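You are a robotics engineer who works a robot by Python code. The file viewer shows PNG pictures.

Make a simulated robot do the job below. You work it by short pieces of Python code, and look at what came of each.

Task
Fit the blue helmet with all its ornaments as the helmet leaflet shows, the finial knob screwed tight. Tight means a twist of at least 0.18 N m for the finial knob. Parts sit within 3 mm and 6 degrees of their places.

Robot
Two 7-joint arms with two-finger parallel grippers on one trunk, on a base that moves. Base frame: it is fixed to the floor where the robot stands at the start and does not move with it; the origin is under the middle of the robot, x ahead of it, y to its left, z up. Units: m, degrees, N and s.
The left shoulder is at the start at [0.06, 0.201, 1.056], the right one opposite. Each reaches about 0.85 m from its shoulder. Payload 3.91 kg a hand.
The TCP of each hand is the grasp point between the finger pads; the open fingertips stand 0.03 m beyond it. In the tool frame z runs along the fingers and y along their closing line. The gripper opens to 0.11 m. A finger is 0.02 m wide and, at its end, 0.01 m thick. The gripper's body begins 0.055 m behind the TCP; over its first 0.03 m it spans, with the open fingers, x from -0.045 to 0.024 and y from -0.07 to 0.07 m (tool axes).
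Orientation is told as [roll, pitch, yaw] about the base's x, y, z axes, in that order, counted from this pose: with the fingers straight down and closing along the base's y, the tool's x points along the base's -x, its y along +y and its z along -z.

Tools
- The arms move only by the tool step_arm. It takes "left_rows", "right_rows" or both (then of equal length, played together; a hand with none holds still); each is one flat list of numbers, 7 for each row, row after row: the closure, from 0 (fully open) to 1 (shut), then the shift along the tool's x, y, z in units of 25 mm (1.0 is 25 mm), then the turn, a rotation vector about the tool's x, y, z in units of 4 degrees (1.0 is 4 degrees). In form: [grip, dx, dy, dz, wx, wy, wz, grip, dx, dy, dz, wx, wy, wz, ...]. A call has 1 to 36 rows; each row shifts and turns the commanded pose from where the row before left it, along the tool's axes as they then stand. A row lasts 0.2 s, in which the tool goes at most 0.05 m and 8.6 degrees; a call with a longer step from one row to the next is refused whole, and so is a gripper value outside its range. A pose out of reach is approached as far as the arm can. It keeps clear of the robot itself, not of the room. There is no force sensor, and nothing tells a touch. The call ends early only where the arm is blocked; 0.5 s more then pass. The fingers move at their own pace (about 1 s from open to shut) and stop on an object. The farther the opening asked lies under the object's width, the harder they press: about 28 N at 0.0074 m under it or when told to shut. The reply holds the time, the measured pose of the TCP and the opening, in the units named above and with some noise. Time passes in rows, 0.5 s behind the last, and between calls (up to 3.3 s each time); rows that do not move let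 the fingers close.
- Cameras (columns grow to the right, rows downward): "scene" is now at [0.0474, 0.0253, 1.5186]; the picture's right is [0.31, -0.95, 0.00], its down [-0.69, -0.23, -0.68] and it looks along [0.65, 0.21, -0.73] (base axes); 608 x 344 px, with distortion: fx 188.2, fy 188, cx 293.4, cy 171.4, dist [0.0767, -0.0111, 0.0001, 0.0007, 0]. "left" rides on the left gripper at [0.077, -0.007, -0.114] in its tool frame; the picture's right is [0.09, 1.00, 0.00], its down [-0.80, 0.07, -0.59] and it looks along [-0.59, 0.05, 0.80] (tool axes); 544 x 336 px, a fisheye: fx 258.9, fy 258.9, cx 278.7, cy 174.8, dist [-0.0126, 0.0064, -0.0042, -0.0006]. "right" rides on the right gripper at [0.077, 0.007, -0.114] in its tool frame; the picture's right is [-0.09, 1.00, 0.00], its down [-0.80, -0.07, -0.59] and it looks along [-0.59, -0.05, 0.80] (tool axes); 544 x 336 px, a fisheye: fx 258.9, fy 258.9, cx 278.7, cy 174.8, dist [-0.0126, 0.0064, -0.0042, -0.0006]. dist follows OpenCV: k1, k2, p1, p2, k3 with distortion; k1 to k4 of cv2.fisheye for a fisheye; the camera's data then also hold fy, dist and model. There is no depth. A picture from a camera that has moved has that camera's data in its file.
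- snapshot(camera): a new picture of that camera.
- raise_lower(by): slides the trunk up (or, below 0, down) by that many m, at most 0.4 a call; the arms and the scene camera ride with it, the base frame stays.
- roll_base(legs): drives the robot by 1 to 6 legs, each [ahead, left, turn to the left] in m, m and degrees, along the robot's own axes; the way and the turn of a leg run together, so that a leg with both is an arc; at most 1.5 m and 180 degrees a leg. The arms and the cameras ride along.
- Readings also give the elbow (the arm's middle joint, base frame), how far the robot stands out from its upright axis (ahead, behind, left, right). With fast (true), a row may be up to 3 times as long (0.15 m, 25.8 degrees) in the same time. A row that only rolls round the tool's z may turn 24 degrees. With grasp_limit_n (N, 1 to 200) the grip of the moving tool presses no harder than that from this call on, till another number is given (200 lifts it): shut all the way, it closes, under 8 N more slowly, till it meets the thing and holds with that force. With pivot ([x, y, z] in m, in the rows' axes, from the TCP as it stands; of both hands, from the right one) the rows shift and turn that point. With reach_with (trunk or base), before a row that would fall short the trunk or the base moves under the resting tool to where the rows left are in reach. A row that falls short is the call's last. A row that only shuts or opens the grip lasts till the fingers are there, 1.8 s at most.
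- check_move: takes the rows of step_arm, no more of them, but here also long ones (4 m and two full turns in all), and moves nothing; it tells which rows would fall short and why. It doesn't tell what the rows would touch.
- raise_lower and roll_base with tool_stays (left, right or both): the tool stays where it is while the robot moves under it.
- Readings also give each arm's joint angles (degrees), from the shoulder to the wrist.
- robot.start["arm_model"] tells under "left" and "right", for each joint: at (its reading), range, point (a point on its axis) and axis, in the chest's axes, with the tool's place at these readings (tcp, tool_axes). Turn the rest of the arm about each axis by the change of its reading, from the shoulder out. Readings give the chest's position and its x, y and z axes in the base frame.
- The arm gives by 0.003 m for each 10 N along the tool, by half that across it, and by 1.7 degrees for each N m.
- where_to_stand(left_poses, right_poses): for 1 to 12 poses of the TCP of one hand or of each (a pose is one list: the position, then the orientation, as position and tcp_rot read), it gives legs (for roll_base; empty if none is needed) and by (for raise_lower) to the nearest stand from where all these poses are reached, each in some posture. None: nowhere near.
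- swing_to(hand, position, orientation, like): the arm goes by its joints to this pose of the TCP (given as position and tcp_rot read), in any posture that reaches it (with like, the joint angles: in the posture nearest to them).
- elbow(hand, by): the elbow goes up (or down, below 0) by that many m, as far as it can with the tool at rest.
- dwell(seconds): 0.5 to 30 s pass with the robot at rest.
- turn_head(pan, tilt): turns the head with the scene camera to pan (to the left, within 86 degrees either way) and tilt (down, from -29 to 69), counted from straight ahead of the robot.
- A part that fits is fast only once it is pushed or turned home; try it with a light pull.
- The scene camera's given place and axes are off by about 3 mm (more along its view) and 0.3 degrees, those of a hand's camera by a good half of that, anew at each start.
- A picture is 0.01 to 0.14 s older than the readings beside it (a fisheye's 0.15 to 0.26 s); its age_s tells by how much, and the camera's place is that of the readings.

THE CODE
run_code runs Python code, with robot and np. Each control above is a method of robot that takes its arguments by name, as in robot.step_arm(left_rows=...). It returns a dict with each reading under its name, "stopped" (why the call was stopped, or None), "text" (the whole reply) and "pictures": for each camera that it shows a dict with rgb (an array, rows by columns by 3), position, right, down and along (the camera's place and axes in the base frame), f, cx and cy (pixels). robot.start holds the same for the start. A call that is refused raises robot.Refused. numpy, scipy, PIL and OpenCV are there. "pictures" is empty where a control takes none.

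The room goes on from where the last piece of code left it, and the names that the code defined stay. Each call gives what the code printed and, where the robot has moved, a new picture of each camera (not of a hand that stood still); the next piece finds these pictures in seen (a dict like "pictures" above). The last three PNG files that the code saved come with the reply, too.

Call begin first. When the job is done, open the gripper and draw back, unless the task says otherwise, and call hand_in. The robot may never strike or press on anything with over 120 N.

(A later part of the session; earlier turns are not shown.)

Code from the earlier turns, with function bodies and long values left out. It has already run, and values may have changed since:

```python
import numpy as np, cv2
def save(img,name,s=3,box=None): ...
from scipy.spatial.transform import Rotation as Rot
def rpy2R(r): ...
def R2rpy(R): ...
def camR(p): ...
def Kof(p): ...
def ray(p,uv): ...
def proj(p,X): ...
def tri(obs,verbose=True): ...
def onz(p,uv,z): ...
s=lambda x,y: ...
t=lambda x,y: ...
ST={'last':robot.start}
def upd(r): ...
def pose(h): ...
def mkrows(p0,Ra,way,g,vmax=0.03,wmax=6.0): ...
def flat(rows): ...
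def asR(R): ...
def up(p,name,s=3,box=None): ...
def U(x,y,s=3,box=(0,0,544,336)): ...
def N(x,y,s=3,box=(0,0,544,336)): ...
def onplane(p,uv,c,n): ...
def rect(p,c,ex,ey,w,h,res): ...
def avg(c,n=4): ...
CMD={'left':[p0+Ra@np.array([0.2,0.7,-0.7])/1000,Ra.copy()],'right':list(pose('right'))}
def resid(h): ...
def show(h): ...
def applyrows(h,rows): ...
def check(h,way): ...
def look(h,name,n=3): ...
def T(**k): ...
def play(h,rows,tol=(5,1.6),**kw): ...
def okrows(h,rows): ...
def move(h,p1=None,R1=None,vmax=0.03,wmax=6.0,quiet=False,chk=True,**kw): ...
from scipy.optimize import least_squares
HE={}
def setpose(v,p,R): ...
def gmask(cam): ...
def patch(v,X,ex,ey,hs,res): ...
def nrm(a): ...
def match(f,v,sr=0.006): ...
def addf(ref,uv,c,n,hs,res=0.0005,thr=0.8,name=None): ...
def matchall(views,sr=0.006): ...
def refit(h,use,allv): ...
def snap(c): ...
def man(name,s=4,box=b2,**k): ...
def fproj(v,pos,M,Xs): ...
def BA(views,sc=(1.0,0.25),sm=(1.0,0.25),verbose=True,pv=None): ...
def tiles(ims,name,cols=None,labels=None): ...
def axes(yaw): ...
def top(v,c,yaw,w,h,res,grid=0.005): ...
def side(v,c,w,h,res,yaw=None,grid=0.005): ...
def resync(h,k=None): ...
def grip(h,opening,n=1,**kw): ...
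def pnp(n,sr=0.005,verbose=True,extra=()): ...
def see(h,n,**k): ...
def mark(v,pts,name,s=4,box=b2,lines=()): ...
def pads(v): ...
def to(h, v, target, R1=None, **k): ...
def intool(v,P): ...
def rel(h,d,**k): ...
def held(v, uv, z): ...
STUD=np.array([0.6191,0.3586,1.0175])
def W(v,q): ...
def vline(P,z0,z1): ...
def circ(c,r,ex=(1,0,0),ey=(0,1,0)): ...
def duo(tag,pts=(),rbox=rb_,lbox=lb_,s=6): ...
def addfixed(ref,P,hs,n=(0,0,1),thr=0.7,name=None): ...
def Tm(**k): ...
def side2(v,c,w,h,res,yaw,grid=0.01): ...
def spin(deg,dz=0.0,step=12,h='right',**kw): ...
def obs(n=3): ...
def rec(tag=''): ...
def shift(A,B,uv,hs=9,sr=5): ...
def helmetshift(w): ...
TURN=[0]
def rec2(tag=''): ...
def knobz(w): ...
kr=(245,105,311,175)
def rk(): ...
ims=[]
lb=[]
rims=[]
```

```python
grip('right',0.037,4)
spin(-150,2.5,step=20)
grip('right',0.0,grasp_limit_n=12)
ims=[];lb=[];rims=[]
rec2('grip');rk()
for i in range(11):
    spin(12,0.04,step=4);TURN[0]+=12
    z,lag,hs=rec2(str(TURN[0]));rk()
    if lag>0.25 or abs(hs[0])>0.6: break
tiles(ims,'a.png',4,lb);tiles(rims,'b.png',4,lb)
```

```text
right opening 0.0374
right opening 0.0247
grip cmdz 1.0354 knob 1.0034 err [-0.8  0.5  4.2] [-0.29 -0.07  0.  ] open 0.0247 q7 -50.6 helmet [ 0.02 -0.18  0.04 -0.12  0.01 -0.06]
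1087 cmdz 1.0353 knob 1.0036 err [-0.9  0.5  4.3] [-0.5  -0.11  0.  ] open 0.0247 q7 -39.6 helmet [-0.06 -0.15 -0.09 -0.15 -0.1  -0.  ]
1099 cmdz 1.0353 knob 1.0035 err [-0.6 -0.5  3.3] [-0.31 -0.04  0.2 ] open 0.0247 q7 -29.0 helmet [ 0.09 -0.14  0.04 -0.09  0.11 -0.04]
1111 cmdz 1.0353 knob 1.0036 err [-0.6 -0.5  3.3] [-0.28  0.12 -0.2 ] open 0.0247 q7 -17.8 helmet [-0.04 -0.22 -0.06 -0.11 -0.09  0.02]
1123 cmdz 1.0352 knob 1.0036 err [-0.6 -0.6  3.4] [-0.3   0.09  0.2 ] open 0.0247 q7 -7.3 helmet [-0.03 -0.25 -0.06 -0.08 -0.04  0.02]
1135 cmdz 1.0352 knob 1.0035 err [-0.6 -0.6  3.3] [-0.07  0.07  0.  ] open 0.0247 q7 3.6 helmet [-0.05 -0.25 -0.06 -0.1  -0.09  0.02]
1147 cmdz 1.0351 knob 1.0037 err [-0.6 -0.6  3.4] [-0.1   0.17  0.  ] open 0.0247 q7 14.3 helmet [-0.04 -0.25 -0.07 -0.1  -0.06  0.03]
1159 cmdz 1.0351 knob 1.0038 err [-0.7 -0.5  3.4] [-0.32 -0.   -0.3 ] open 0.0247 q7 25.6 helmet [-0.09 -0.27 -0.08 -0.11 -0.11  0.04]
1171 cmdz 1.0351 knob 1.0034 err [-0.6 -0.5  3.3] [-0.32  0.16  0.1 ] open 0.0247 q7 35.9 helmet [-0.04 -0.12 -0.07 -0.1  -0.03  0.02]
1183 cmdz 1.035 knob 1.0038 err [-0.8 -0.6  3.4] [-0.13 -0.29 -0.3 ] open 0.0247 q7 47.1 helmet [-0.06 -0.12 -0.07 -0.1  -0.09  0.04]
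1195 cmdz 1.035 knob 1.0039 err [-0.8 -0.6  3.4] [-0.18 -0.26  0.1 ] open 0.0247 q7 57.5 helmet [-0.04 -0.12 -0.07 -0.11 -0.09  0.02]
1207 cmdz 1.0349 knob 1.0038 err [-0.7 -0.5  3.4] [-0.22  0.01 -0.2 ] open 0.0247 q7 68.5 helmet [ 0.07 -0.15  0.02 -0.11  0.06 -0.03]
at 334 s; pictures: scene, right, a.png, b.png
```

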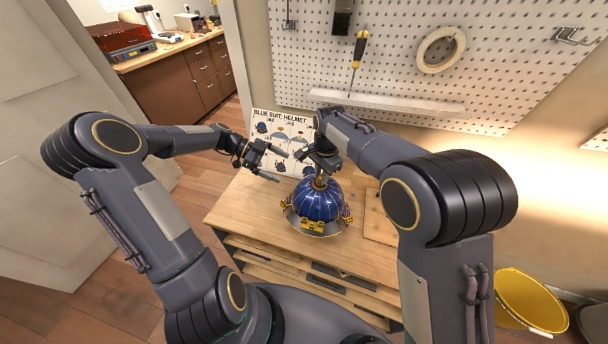

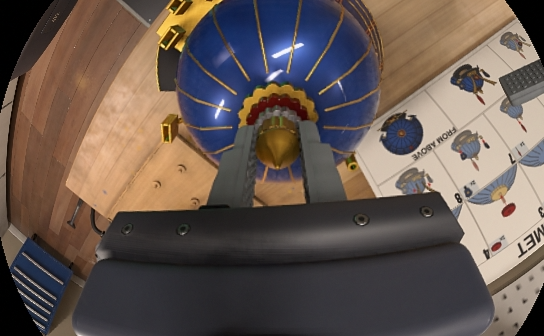

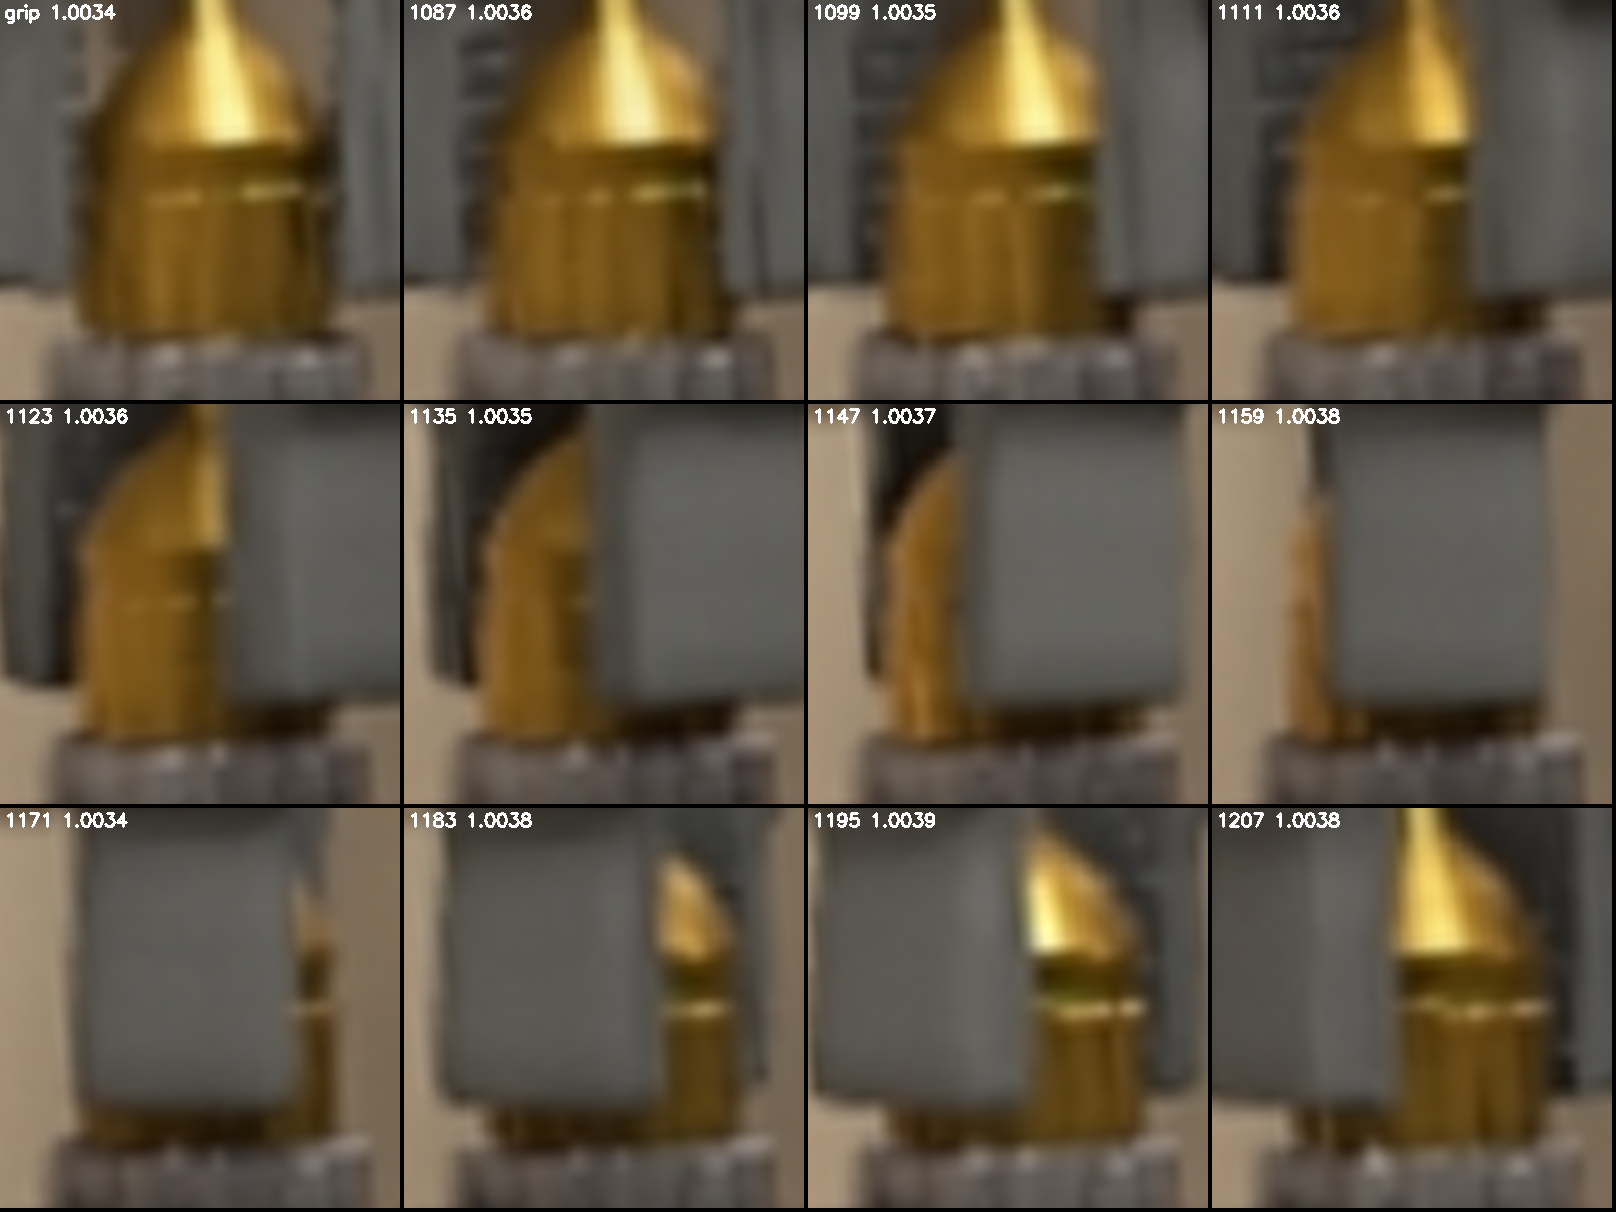

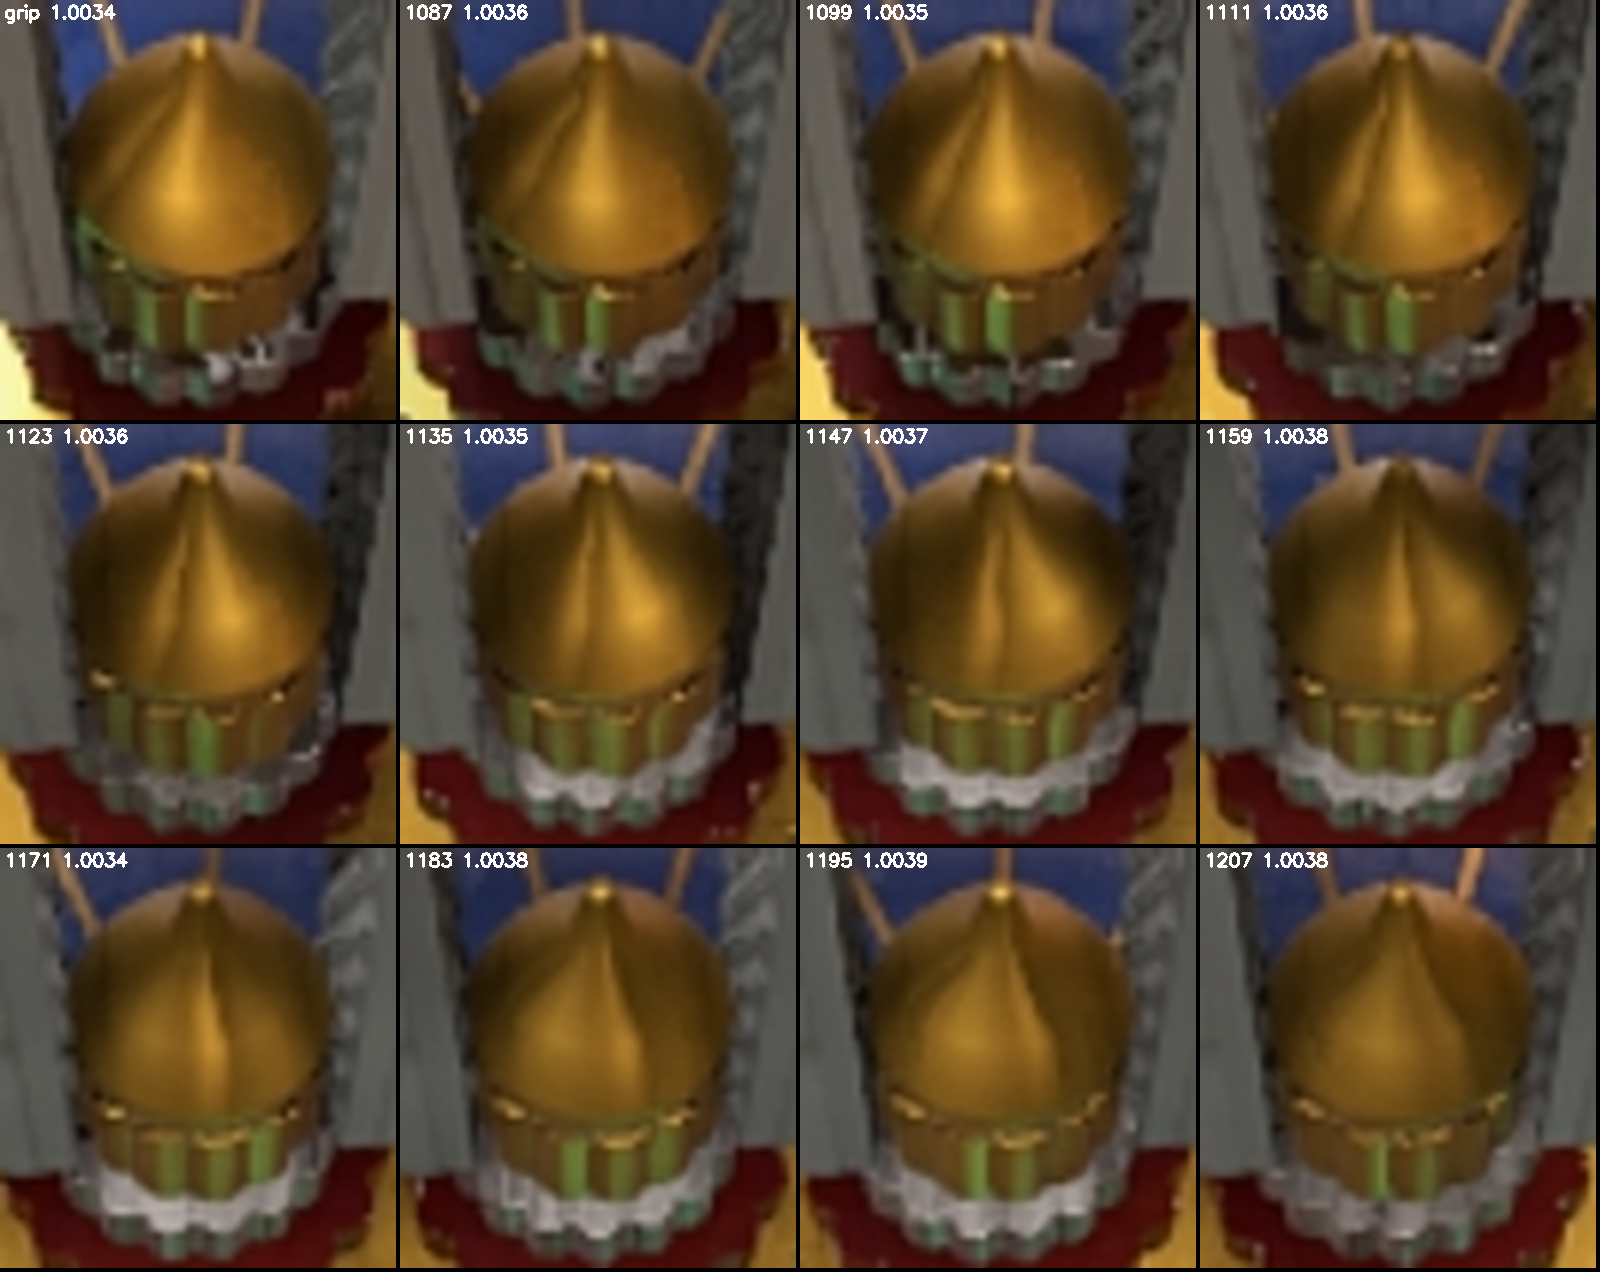

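```python
ims=[];lb=[];rims=[]
for i in range(8):
    spin(12,0.04,step=4,tol=(7,1.6));TURN[0]+=12
    z,lag,hs=rec2(str(TURN[0]));rk()
    if lag>0.35 or abs(hs[0])>0.6: break
tiles(ims,'a.png',4,lb);tiles(rims,'b.png',4,lb)
```

```text
1219 cmdz 1.0349 knob 1.0036 err [-0.6 -0.5  3.4] [-0.08  0.07  0.2 ] open 0.0247 q7 78.7 helmet [ 0.06 -0.17  0.03 -0.09  0.07 -0.04]
1231 cmdz 1.0349 knob 1.0038 err [-0.6 -0.5  3.3] [-0.34  0.12 -0.1 ] open 0.0247 q7 89.8 helmet [-0.24  0.2  -0.1  -0.11 -0.12  0.03]
1243 cmdz 1.0348 knob 1.0042 err [-0.7 -0.5  3.4] [-0.18 -0.09  0.1 ] open 0.0247 q7 100.4 helmet [-0.1  -0.06 -0.06 -0.09 -0.11  0.04]
1255 cmdz 1.0348 knob 1.004 err [-0.7 -0.5  3.4] [-0.1  -0.02  0.  ] open 0.0247 q7 111.1 helmet [-0.04 -0.1  -0.07 -0.08 -0.05  0.05]
1267 cmdz 1.0347 knob 1.0037 err [-0.6 -0.5  3.4] [-0.1 -0.1  0.2] open 0.0247 q7 121.4 helmet [ 0.06 -0.13  0.03 -0.09  0.06 -0.03]
1279 cmdz 1.0347 knob 1.0043 err [-0.6 -0.6  3.4] [-0.1   0.02 -0.2 ] open 0.0247 q7 131.6 helmet [-0.09 -0.1  -0.12 -0.08 -0.15  0.07]
1291 cmdz 1.0347 knob 1.004 err [-0.   0.   3.8] [-0.09  0.04  0.1 ] open 0.0247 q7 141.9 helmet [-0.05 -0.22 -0.08 -0.11 -0.09  0.03]
1303 cmdz 1.0346 knob 1.0038 err [-0.   0.   3.9] [-0.03  0.14 -0.2 ] open 0.0247 q7 152.8 helmet [-0.04 -0.24 -0.08 -0.04 -0.06  0.05]
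at 345 s; pictures: scene, right, a.png, b.png
```

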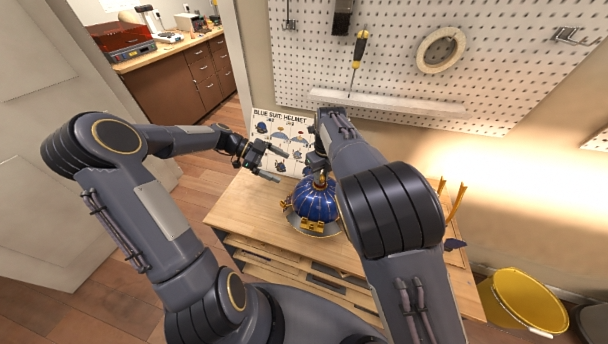

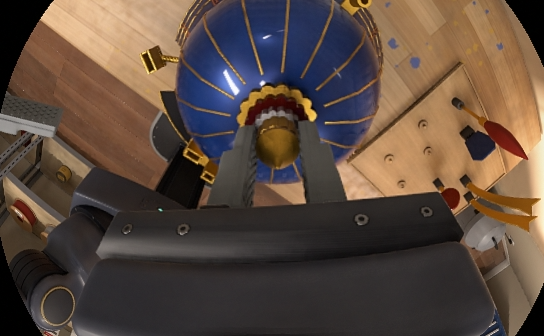

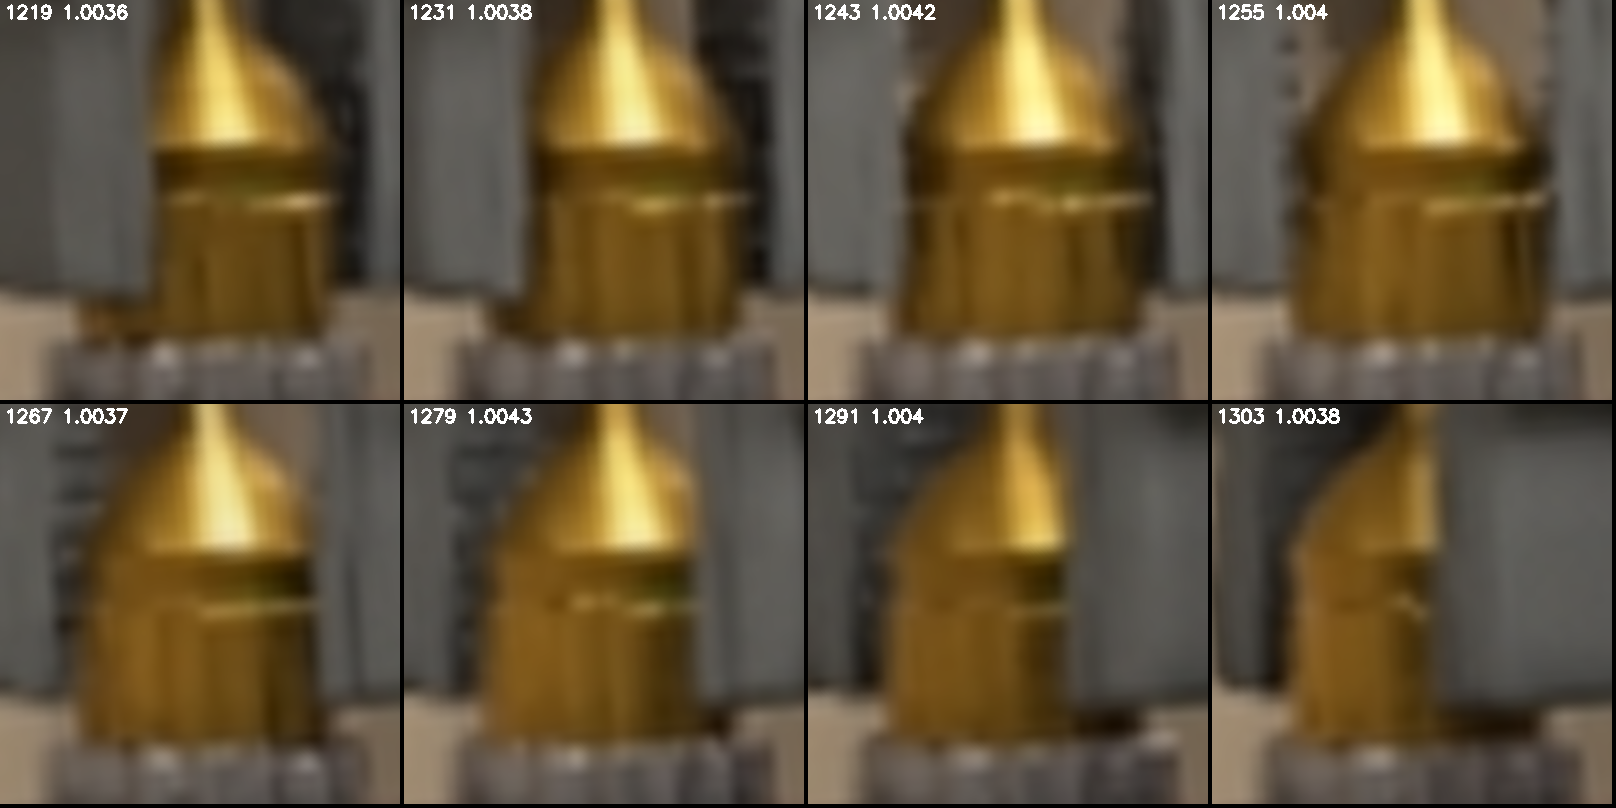

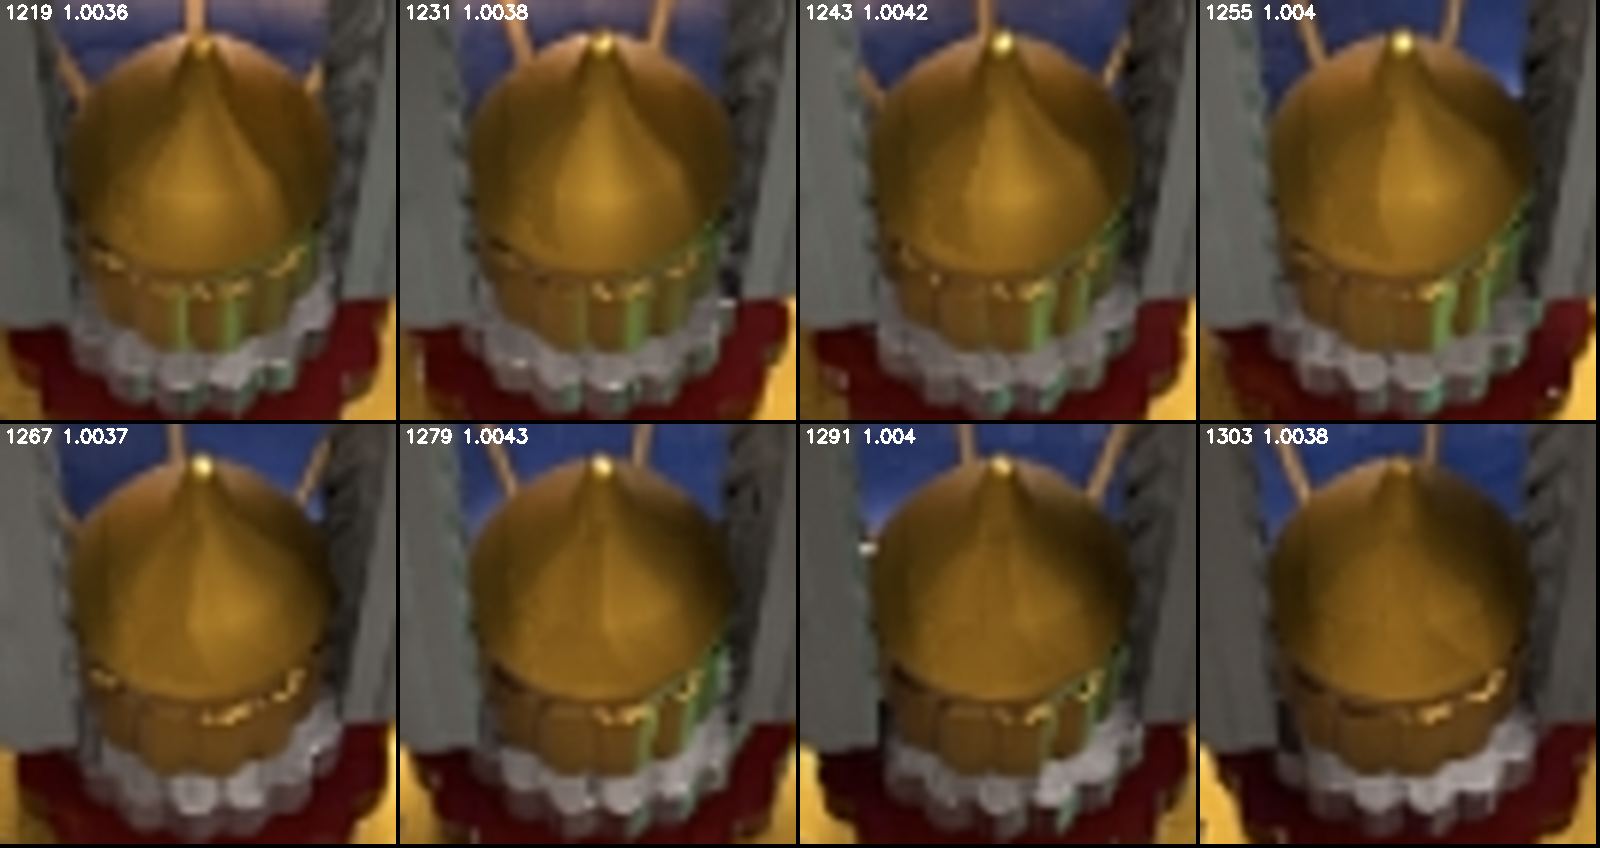

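```python
def depthpts(v,uv):
    D=ray(v,uv);o=v['position'];out=[]
    for d in D:
        best=None
        c=np.array([STUD[0],STUD[1],0.88]);b=d@(o-c);q=b*b-((o-c)@(o-c)-0.102**2)
        if q>0 and -b>0: out.append(o+d*(-b-np.sqrt(q)));continue
        if d[2]<-0.05:
            Pp=o+d*(0.781-o[2])/d[2];f,l=axes(7.9);u_,v_=Pp@f,Pp@l
            if 0.484<u_<1.05 and -0.28<v_<0.70: out.append(Pp);continue
            Pp=o+d*min(2.5,(0-o[2])/d[2])
        else: Pp=o+d*2
        out.append(Pp)
    return np.array(out)
def motion(A,B):
    g0=cv2.cvtColor(A['rgb'],cv2.COLOR_RGB2GRAY);g1=cv2.cvtColor(B['rgb'],cv2.COLOR_RGB2GRAY)
    m=np.full(g0.shape,255,np.uint8);m[190:]=0;m[100:,180:380]=0;yy,xx=np.mgrid[:336,:544];m[np.hypot(xx-278.7,yy-174.8)>262]=0;m[:8]=0
    p0_=cv2.goodFeaturesToTrack(g0,400,0.005,6,mask=m)
    p1_,st,er=cv2.calcOpticalFlowPyrLK(g0,g1,p0_,None,winSize=(13,13),maxLevel=2,criteria=(3,50,0.001))
    a=p0_[st[:,0]>0,0];b=p1_[st[:,0]>0,0];Xs=depthpts(A,a)
    p,R=A['tool'];t,Rc=HE['right']
    def fun(x):
        R1=Rot.from_rotvec(np.radians(x[3:])).as_matrix()@R
        return (fproj(A,p+x[:3]/1000+R1@t,R1@Rc,Xs)-b).ravel()
    s=least_squares(fun,np.zeros(6),loss='soft_l1',f_scale=0.2);s=least_squares(fun,s.x,loss='cauchy',f_scale=0.15)
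    return np.round(s.x,2),len(a),round(float(np.median(np.abs(s.fun))),3)
def rv():
    upd(robot.dwell(seconds=0.5));v=avg('right',5);del v['all'];setpose(v,*v['meas']);v['q']=ST['last']['right_joint angles'];v['rot']=ST['last']['right_tcp_rot'];return v
A=rv()
grip('right',0.037,4,tol=(7,1.6))
B=rv();print(motion(A,B),A['q'],B['q'],A['rot'],B['rot'])
```

```text
right opening 0.0368
(array([-0.37, -0.5 ,  0.21, -0.1 ,  0.08,  0.01]), 240, 0.119) [-61.2, 56.3, -47.2, 69.4, 20.4, 76.5, 152.9] [-61.2, 56.3, -47.2, 69.4, 20.4, 76.6, 152.9] [-0.1, -0.1, -124.9] [-0.1, -0.2, -124.9]
at 347 s; pictures: scene, right
```

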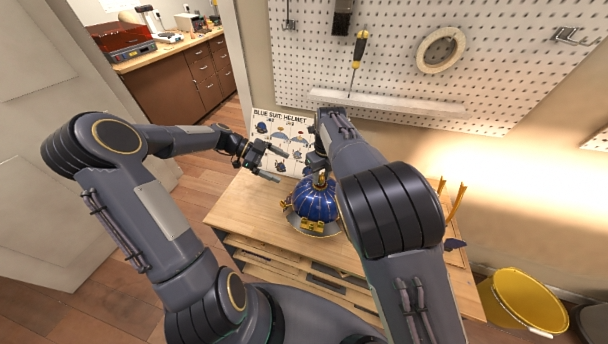

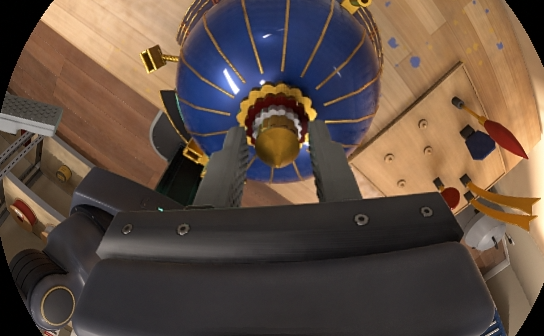

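```python
CMD['right'][0][2]+=0.0037
spin(-240,1.0,step=20)
grip('right',0.0,grasp_limit_n=12)
ims=[];lb=[];rims=[]
rec2('grip');rk()
for i in range(11):
    spin(12,0.04,step=4);TURN[0]+=12
    z,lag,hs=rec2(str(TURN[0]));rk()
    if lag>0.35 or abs(hs[0])>0.6: break
tiles(ims,'a.png',4,lb);tiles(rims,'b.png',4,lb)
```

```text
right opening 0.0252
grip cmdz 1.0373 knob 1.0041 err [-0.  -1.2  0.3] [-0.13  0.05  0.1 ] open 0.0251 q7 -61.5 helmet [-0.01 -0.13  0.02 -0.12 -0.01 -0.04]
1315 cmdz 1.0373 knob 1.004 err [-0.2 -1.2  0.3] [-0.49 -0.11 -0.1 ] open 0.0251 q7 -50.1 helmet [-0.08 -0.11 -0.08 -0.15 -0.12  0.01]
1327 cmdz 1.0372 knob 1.0039 err [-0.4 -1.   0.3] [-0.3   0.09 -0.1 ] open 0.0251 q7 -39.3 helmet [ 0.03 -0.15  0.03 -0.12  0.01 -0.04]
1339 cmdz 1.0372 knob 1.0038 err [-0.5 -0.8  0.3] [-0.69  0.13  0.2 ] open 0.0251 q7 -28.7 helmet [ 0.02 -0.18 -0.   -0.12 -0.   -0.03]
1351 cmdz 1.0372 knob 1.0037 err [-1.3  0.3 -0.6] [-0.41  0.06 -0.4 ] open 0.0251 q7 -17.5 helmet [-0.   -0.24 -0.04 -0.14 -0.02 -0.01]
1363 cmdz 1.0371 knob 1.0037 err [-1.2  0.7 -0.5] [-0.28 -0.05  0.2 ] open 0.0251 q7 -6.9 helmet [-0.12 -0.31 -0.14 -0.14 -0.13  0.03]
1375 cmdz 1.0371 knob 1.0038 err [-1.7  0.2 -0.5] [-0.42  0.01  0.1 ] open 0.0249 q7 3.9 helmet [-0.04 -0.22 -0.06 -0.03 -0.06  0.06]
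1387 cmdz 1.037 knob 1.0036 err [-1.2  0.3  1.1] [-0.36  0.02 -0.1 ] open 0.0247 q7 15.0 helmet [ 0.02 -0.29  0.04 -0.11  0.   -0.04]
1399 cmdz 1.037 knob 1.0034 err [-1.4 -0.8  0.2] [-0.38 -0.13 -0.1 ] open 0.0248 q7 25.6 helmet [ 0.04 -0.26  0.04 -0.09  0.11 -0.03]
1411 cmdz 1.037 knob 1.0034 err [-1.3 -0.7  0.2] [-0.44  0.25  0.2 ] open 0.0247 q7 36.1 helmet [ 0.04 -0.18  0.02 -0.11  0.08 -0.04]
1423 cmdz 1.0369 knob 1.0035 err [-1.9 -0.7  0.4] [-0.19  0.12 -0.1 ] open 0.025 q7 47.2 helmet [ 0.07 -0.07  0.03 -0.09  0.07 -0.02]
1435 cmdz 1.0369 knob 1.0032 err [-1.5 -0.7  0.3] [0.03 0.1  0.2 ] open 0.0252 q7 57.5 helmet [ 0.04 -0.15 -0.02 -0.13  0.05 -0.04]
at 367 s; pictures: scene, right, a.png, b.png
```

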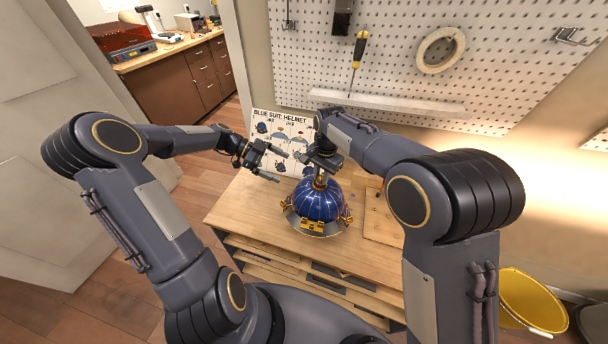

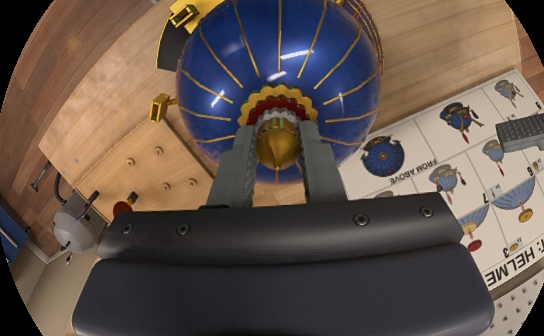

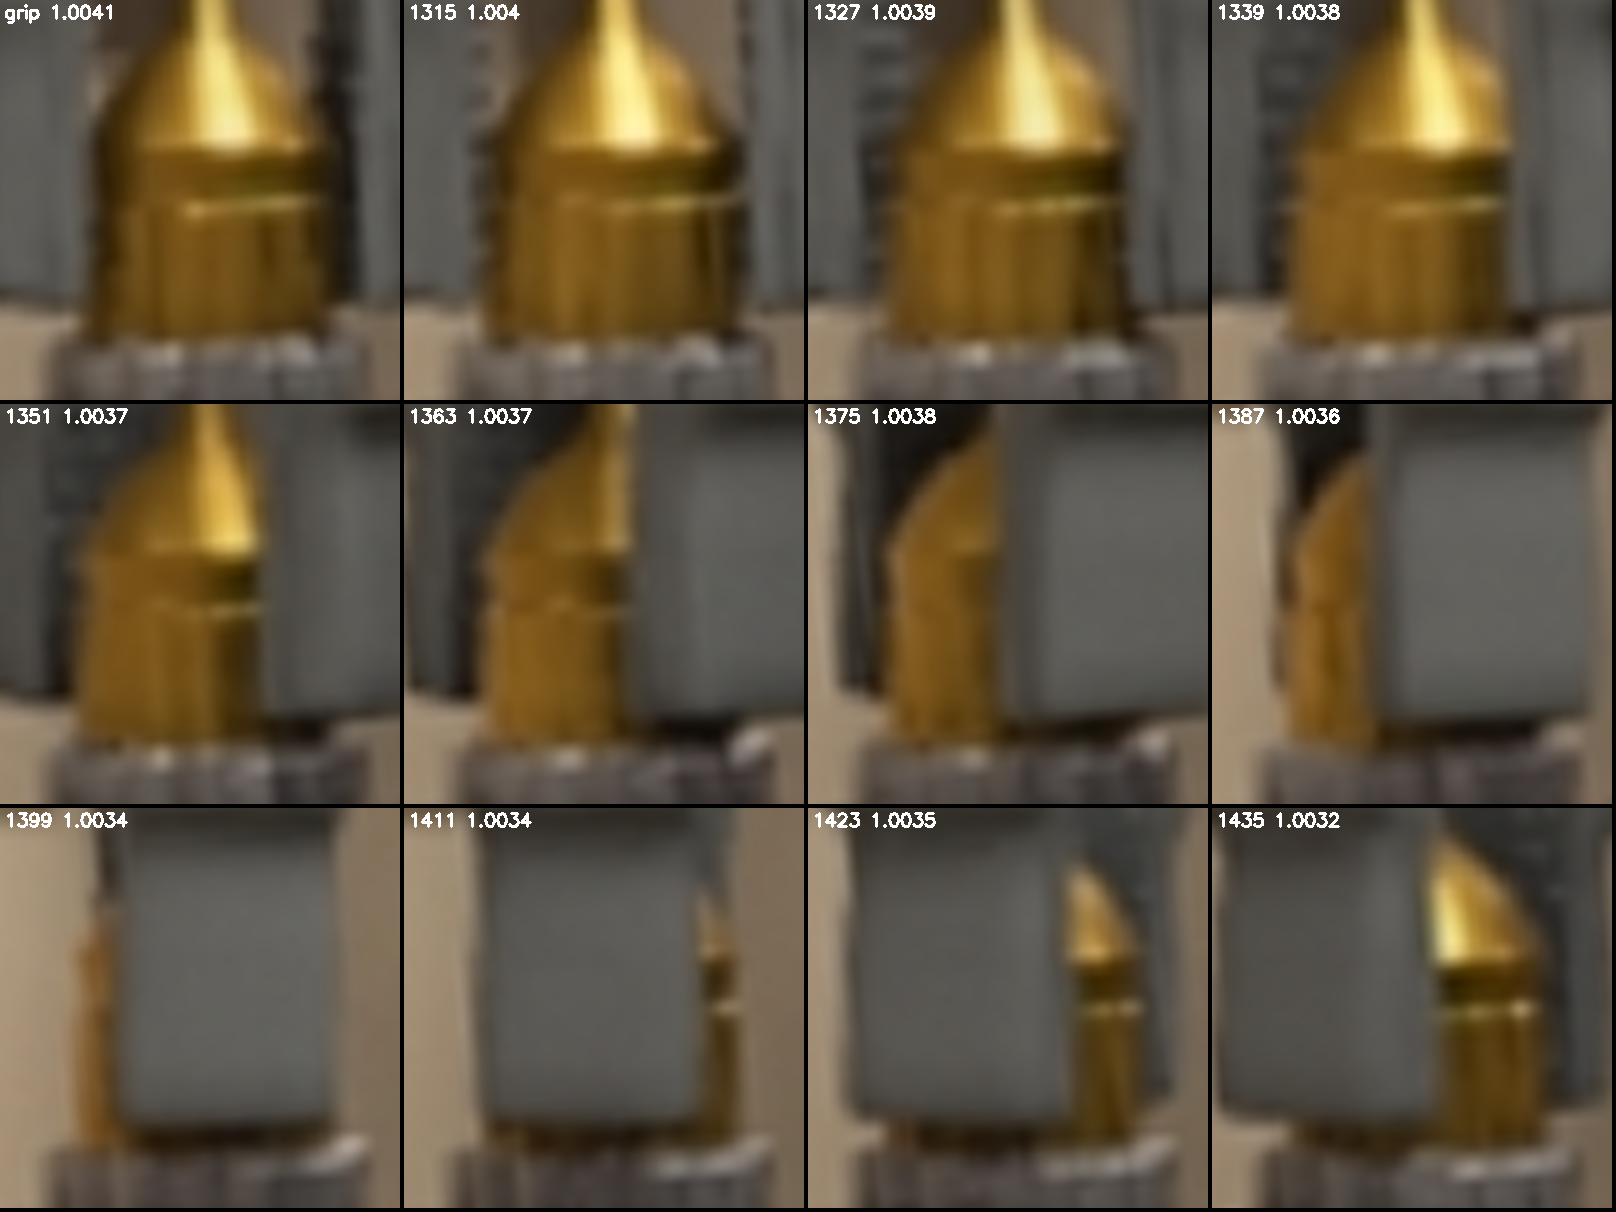

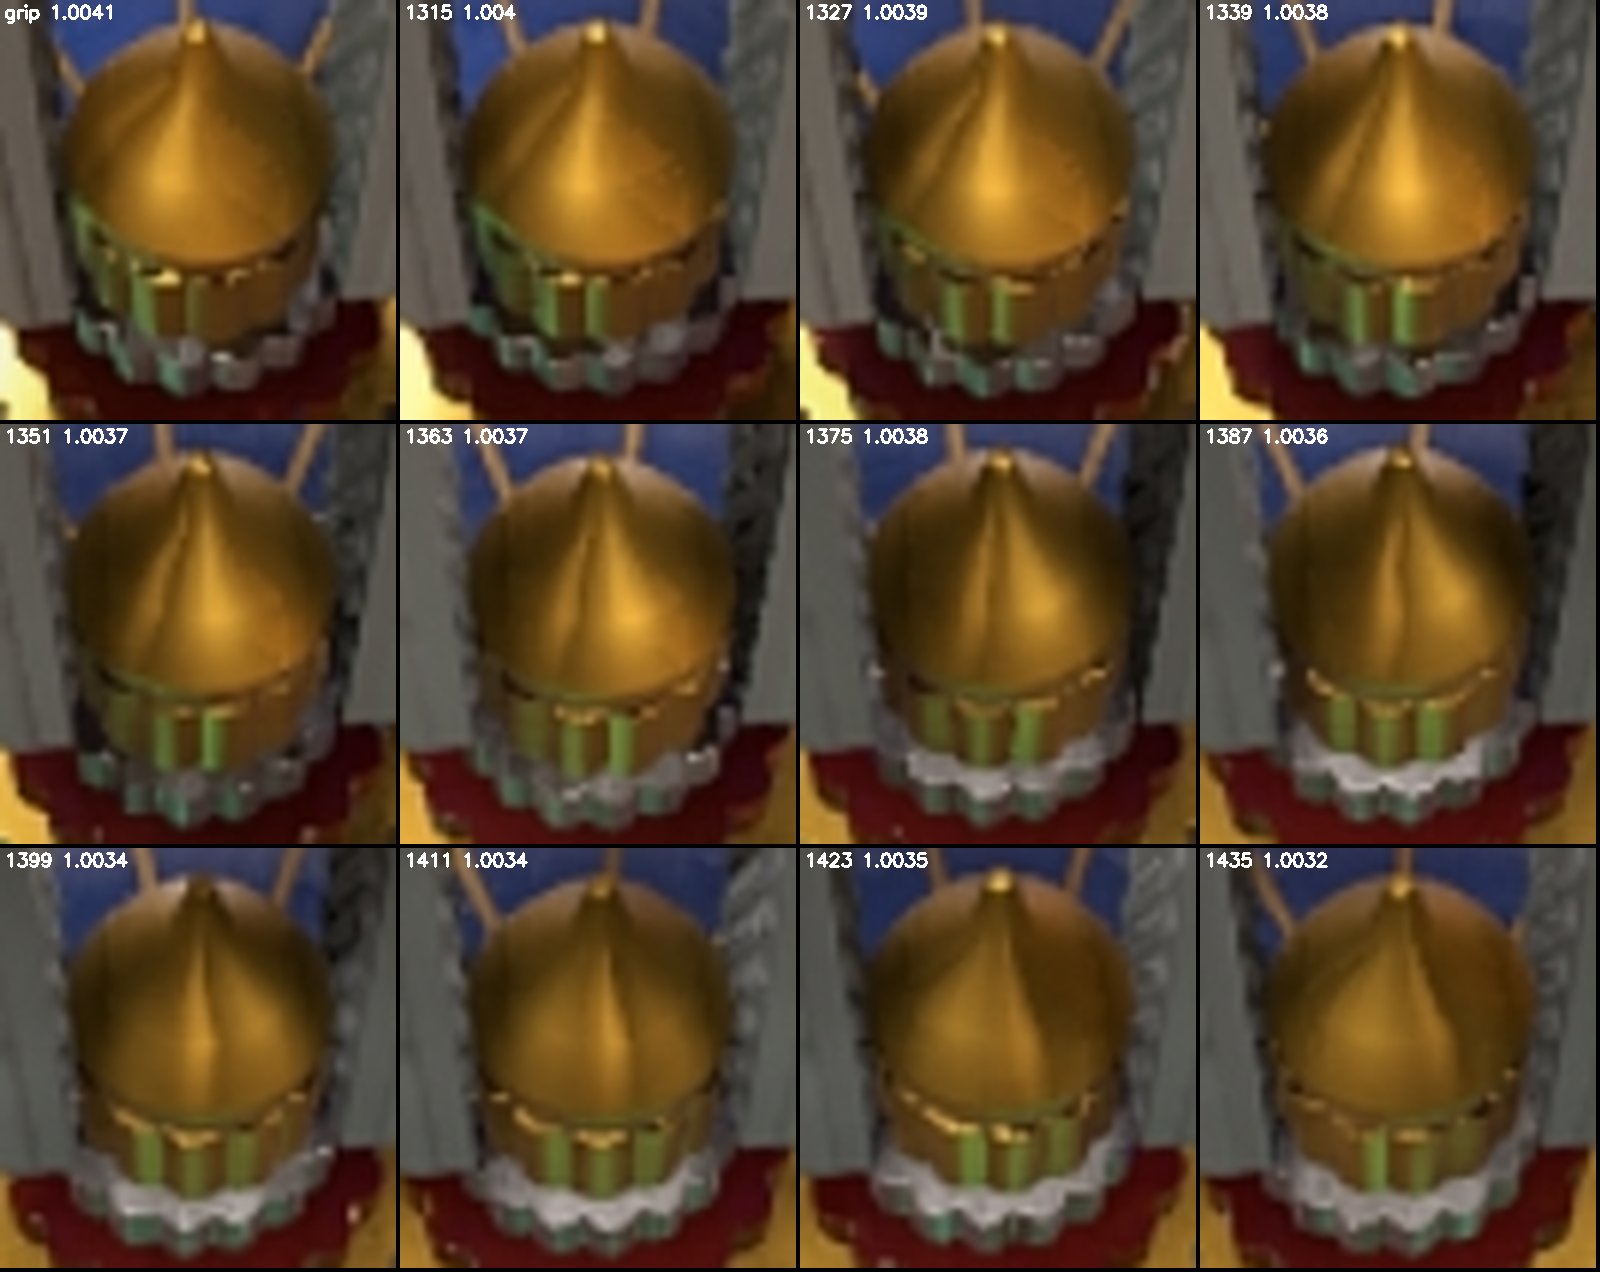

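```python
spin(6,0.0,step=3);TURN[0]+=6
A0=avg('right',3);setpose(A0,*A0['meas']);q0=ST['last']['right_joint angles']
A=rv()
grip('right',0.037,4)
B=rv();print(motion(A0,A),motion(A,B),q0,A['q'],B['q'],A['rot'],B['rot'])
tiles([mark(A,[],None,8,kr),mark(B,[],None,8,kr)],'a.png')
```

```text
right opening 0.0374
(array([-0.09, -0.04, -0.19,  0.15, -0.08, -0.75]), 257, 0.117) (array([-0.46, -0.61,  0.28, -0.08,  0.06, -0.01]), 261, 0.064) [-49.9, 49.8, -22.9, 69.7, 0.3, 73.9, 63.2] [-49.9, 49.8, -22.9, 69.7, 0.3, 73.8, 63.3] [-49.9, 49.7, -22.9, 69.8, 0.3, 73.9, 63.3] [0.0, -0.4, -22.7] [-0.2, -0.2, -22.7]
at 370 s; pictures: scene, right, a.png
```

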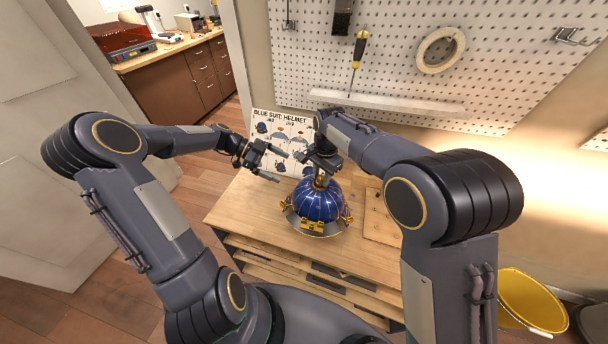

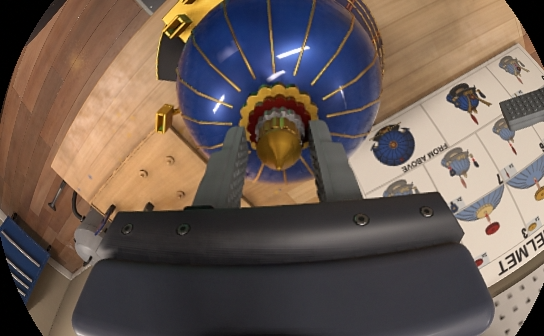

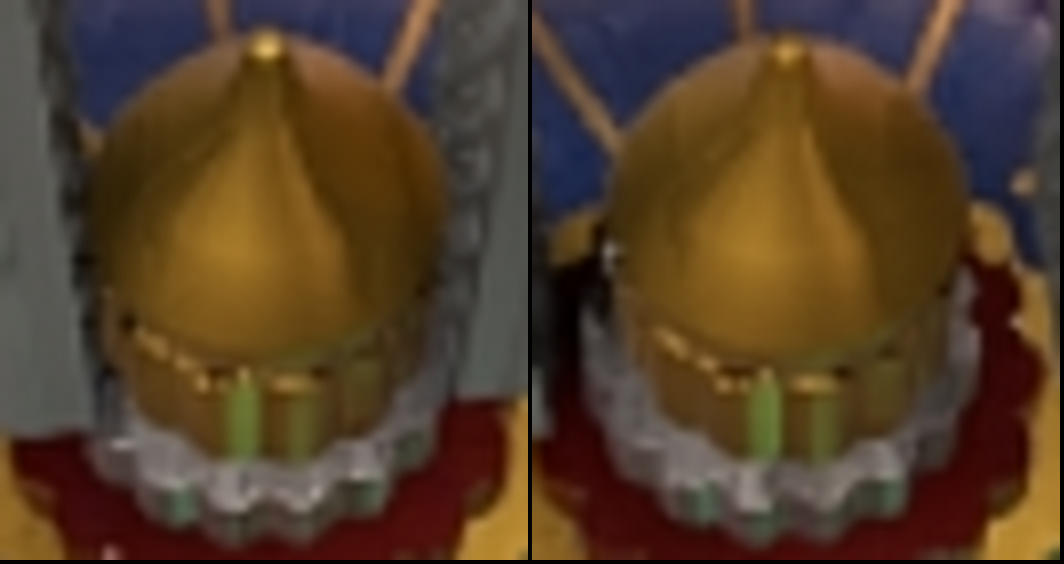

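```python
rel('right',[0.5,0.6,0.5],quiet=True)
spin(-60,0,step=15)
grip('right',0.0,grasp_limit_n=28)
def unwrap(v,r=0.0125):
    # unroll the knob's knurled band in the hand's own frame
    p,R=v['tool'];an=np.radians(np.arange(-70,70,0.25));zs=np.arange(0.016,0.044,0.0002)
    G=np.stack([r*np.cos(an)[None]*np.ones((len(zs),1)),-r*np.sin(an)[None]*np.ones((len(zs),1)),zs[:,None]*np.ones((1,len(an)))],-1)
    uv=proj(v,(G.reshape(-1,3)@R.T+p)).reshape(len(zs),len(an),2).astype(np.float32)
    return cv2.remap(v['rgb'],uv[...,0],uv[...,1],cv2.INTER_CUBIC)
A=rv();U_=[unwrap(A)];lb=['0'];cum=0;cmdc=0
print(A['q'][6],A['rot'],ST['last']['right_opening'])
for i in range(9):
    spin(4,0,step=2);TURN[0]+=4;cmdc+=4
    r0=ST['last']['right_tcp_rot'][2]
    B=rv();m=motion(A,B);cum+=-m[0][5];A=B
    print(cmdc,'real',round(cum,2),'lag',round(cmdc-cum,2),m,'read lag',round(resid('right')[1][2],2),r0,B['rot'][2],'open',ST['last']['right_opening'],helmetshift(obs())[:3])
    U_.append(unwrap(B));lb.append(str(cmdc))
    if cmdc-cum>0.6: break
tiles(U_,'a.png',2,lb)
```

```text
right opening 0.0241
9.0 [-0.3, 0.1, 37.3] 0.024
4 real 3.91 lag 0.09 (array([-0.26, -0.13,  1.55,  0.08,  0.12, -3.91]), 201, 0.463) read lag 0.0 33.6 33.3 open 0.0245 [ 0.05 -0.31  0.06]
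8 real 7.92 lag 0.08 (array([-0.28, -0.29,  1.  ,  0.16, -0.08, -4.01]), 206, 0.554) read lag 0.0 29.6 29.3 open 0.0245 [ 0.06 -0.31  0.05]
12 real 11.63 lag 0.37 (array([-0.09, -0.27,  0.78,  0.25,  0.02, -3.71]), 248, 0.33) read lag 0.2 26.0 25.5 open 0.0245 [-0.01 -0.33 -0.07]
16 real 15.81 lag 0.19 (array([-0.18, -0.11,  0.92, -0.02,  0.19, -4.18]), 266, 0.364) read lag 0.0 21.7 21.3 open 0.0245 [ 0.07 -0.36  0.09]
20 real 19.46 lag 0.54 (array([-0.07,  0.06,  0.66,  0.24, -0.09, -3.65]), 275, 0.349) read lag 0.4 18.0 17.7 open 0.0245 [ 0.03 -0.28  0.  ]
24 real 23.61 lag 0.39 (array([ 0.01,  0.15,  0.01,  0.14, -0.24, -4.15]), 274, 0.329) read lag 0.2 13.7 13.5 open 0.0245 [ 0.02 -0.18  0.01]
28 real 27.89 lag 0.11 (array([ 0.  ,  0.21,  0.01, -0.04,  0.07, -4.28]), 266, 0.326) read lag -0.1 9.5 9.2 open 0.0245 [ 0.01 -0.3   0.09]
32 real 31.53 lag 0.47 (array([-0.  ,  0.26,  0.06, -0.04,  0.04, -3.64]), 253, 0.376) read lag 0.2 5.9 5.5 open 0.0245 [ 0.07 -0.19  0.06]
36 real 35.62 lag 0.38 (array([-0.11,  0.01, -0.06,  0.13, -0.27, -4.09]), 257, 0.442) read lag 0.3 1.8 1.6 open 0.0245 [ 0.03 -0.19  0.03]
at 384 s; pictures: scene, right, a.png
```

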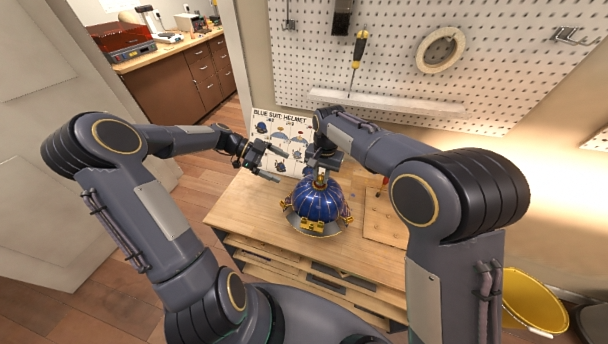

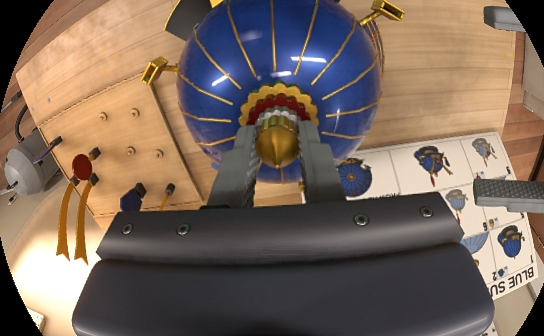

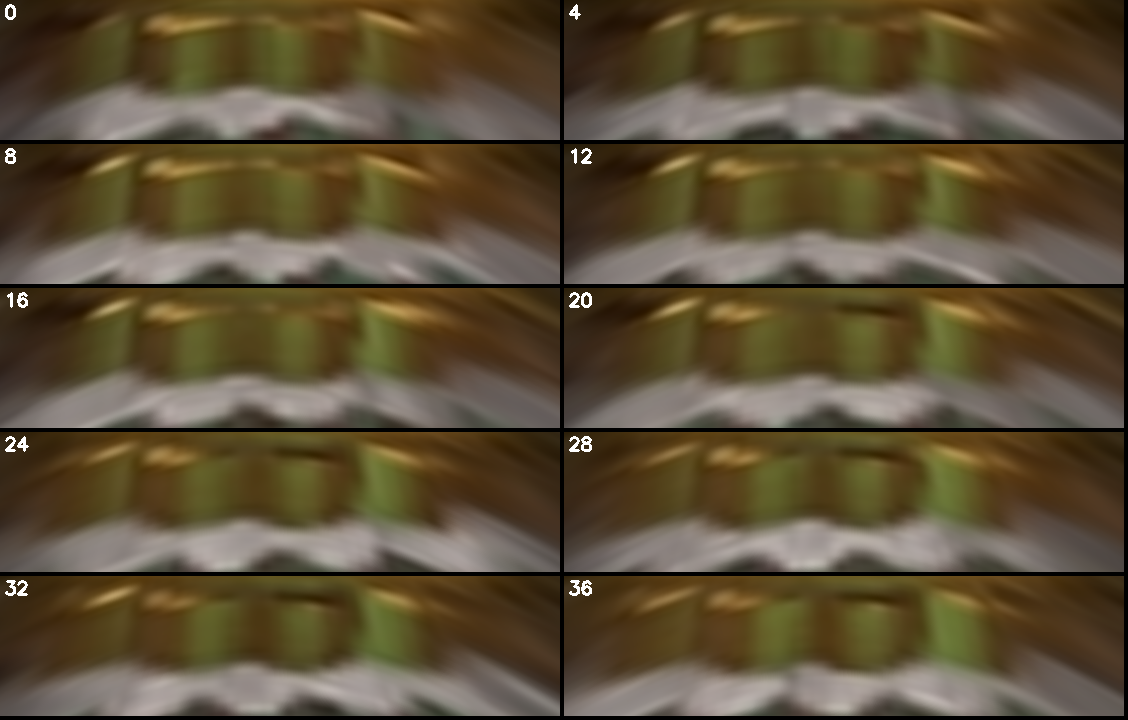

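```python
A=rv();U_=[unwrap(A)];lb=['0'];cmdc=0
for i in range(9):
    spin(5,0.015,step=2.5);TURN[0]+=5;cmdc+=5
    l0=resid('right')[1][2]
    B=rv();l1=resid('right')[1][2]
    print(cmdc,'lag at reply',round(l0,2),'later',round(l1,2),'err',np.round(resid('right')[0],1),'open',ST['last']['right_opening'],helmetshift(obs())[:3])
    U_.append(unwrap(B));lb.append(str(cmdc))
    if l1>0.65: break
tiles(U_,'a.png',2,lb)
```

```text
5 lag at reply 0.2 later -0.1 err [-0.  -0.8  1.2] open 0.0245 [ 0.1  -0.13  0.04]
10 lag at reply 0.8 later 0.4 err [-0.  -0.9  1.3] open 0.0245 [ 0.07 -0.13 -0.  ]
15 lag at reply 0.7 later 0.2 err [-0.  -0.9  1.3] open 0.0245 [ 0.05 -0.24  0.1 ]
20 lag at reply 0.7 later 0.2 err [-0.1 -0.9  1.3] open 0.0245 [ 0.06 -0.12 -0.04]
25 lag at reply 0.6 later 0.2 err [ 0.1 -1.   1.3] open 0.0245 [ 0.08 -0.21  0.04]
30 lag at reply 0.8 later 0.3 err [-0.1 -0.9  1.2] open 0.0243 [ 0.1  -0.21  0.05]
35 lag at reply 0.7 later 0.4 err [-0.  -1.   1.2] open 0.0243 [ 0.09 -0.21  0.04]
40 lag at reply 0.4 later -0.0 err [ 0.2 -1.2  1.2] open 0.0246 [-0.02 -0.25 -0.07]
45 lag at reply 0.4 later 0.1 err [-0.4 -0.6  1.3] open 0.0249 [ 0.07 -0.16  0.02]
at 395 s; pictures: scene, right, a.png
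```

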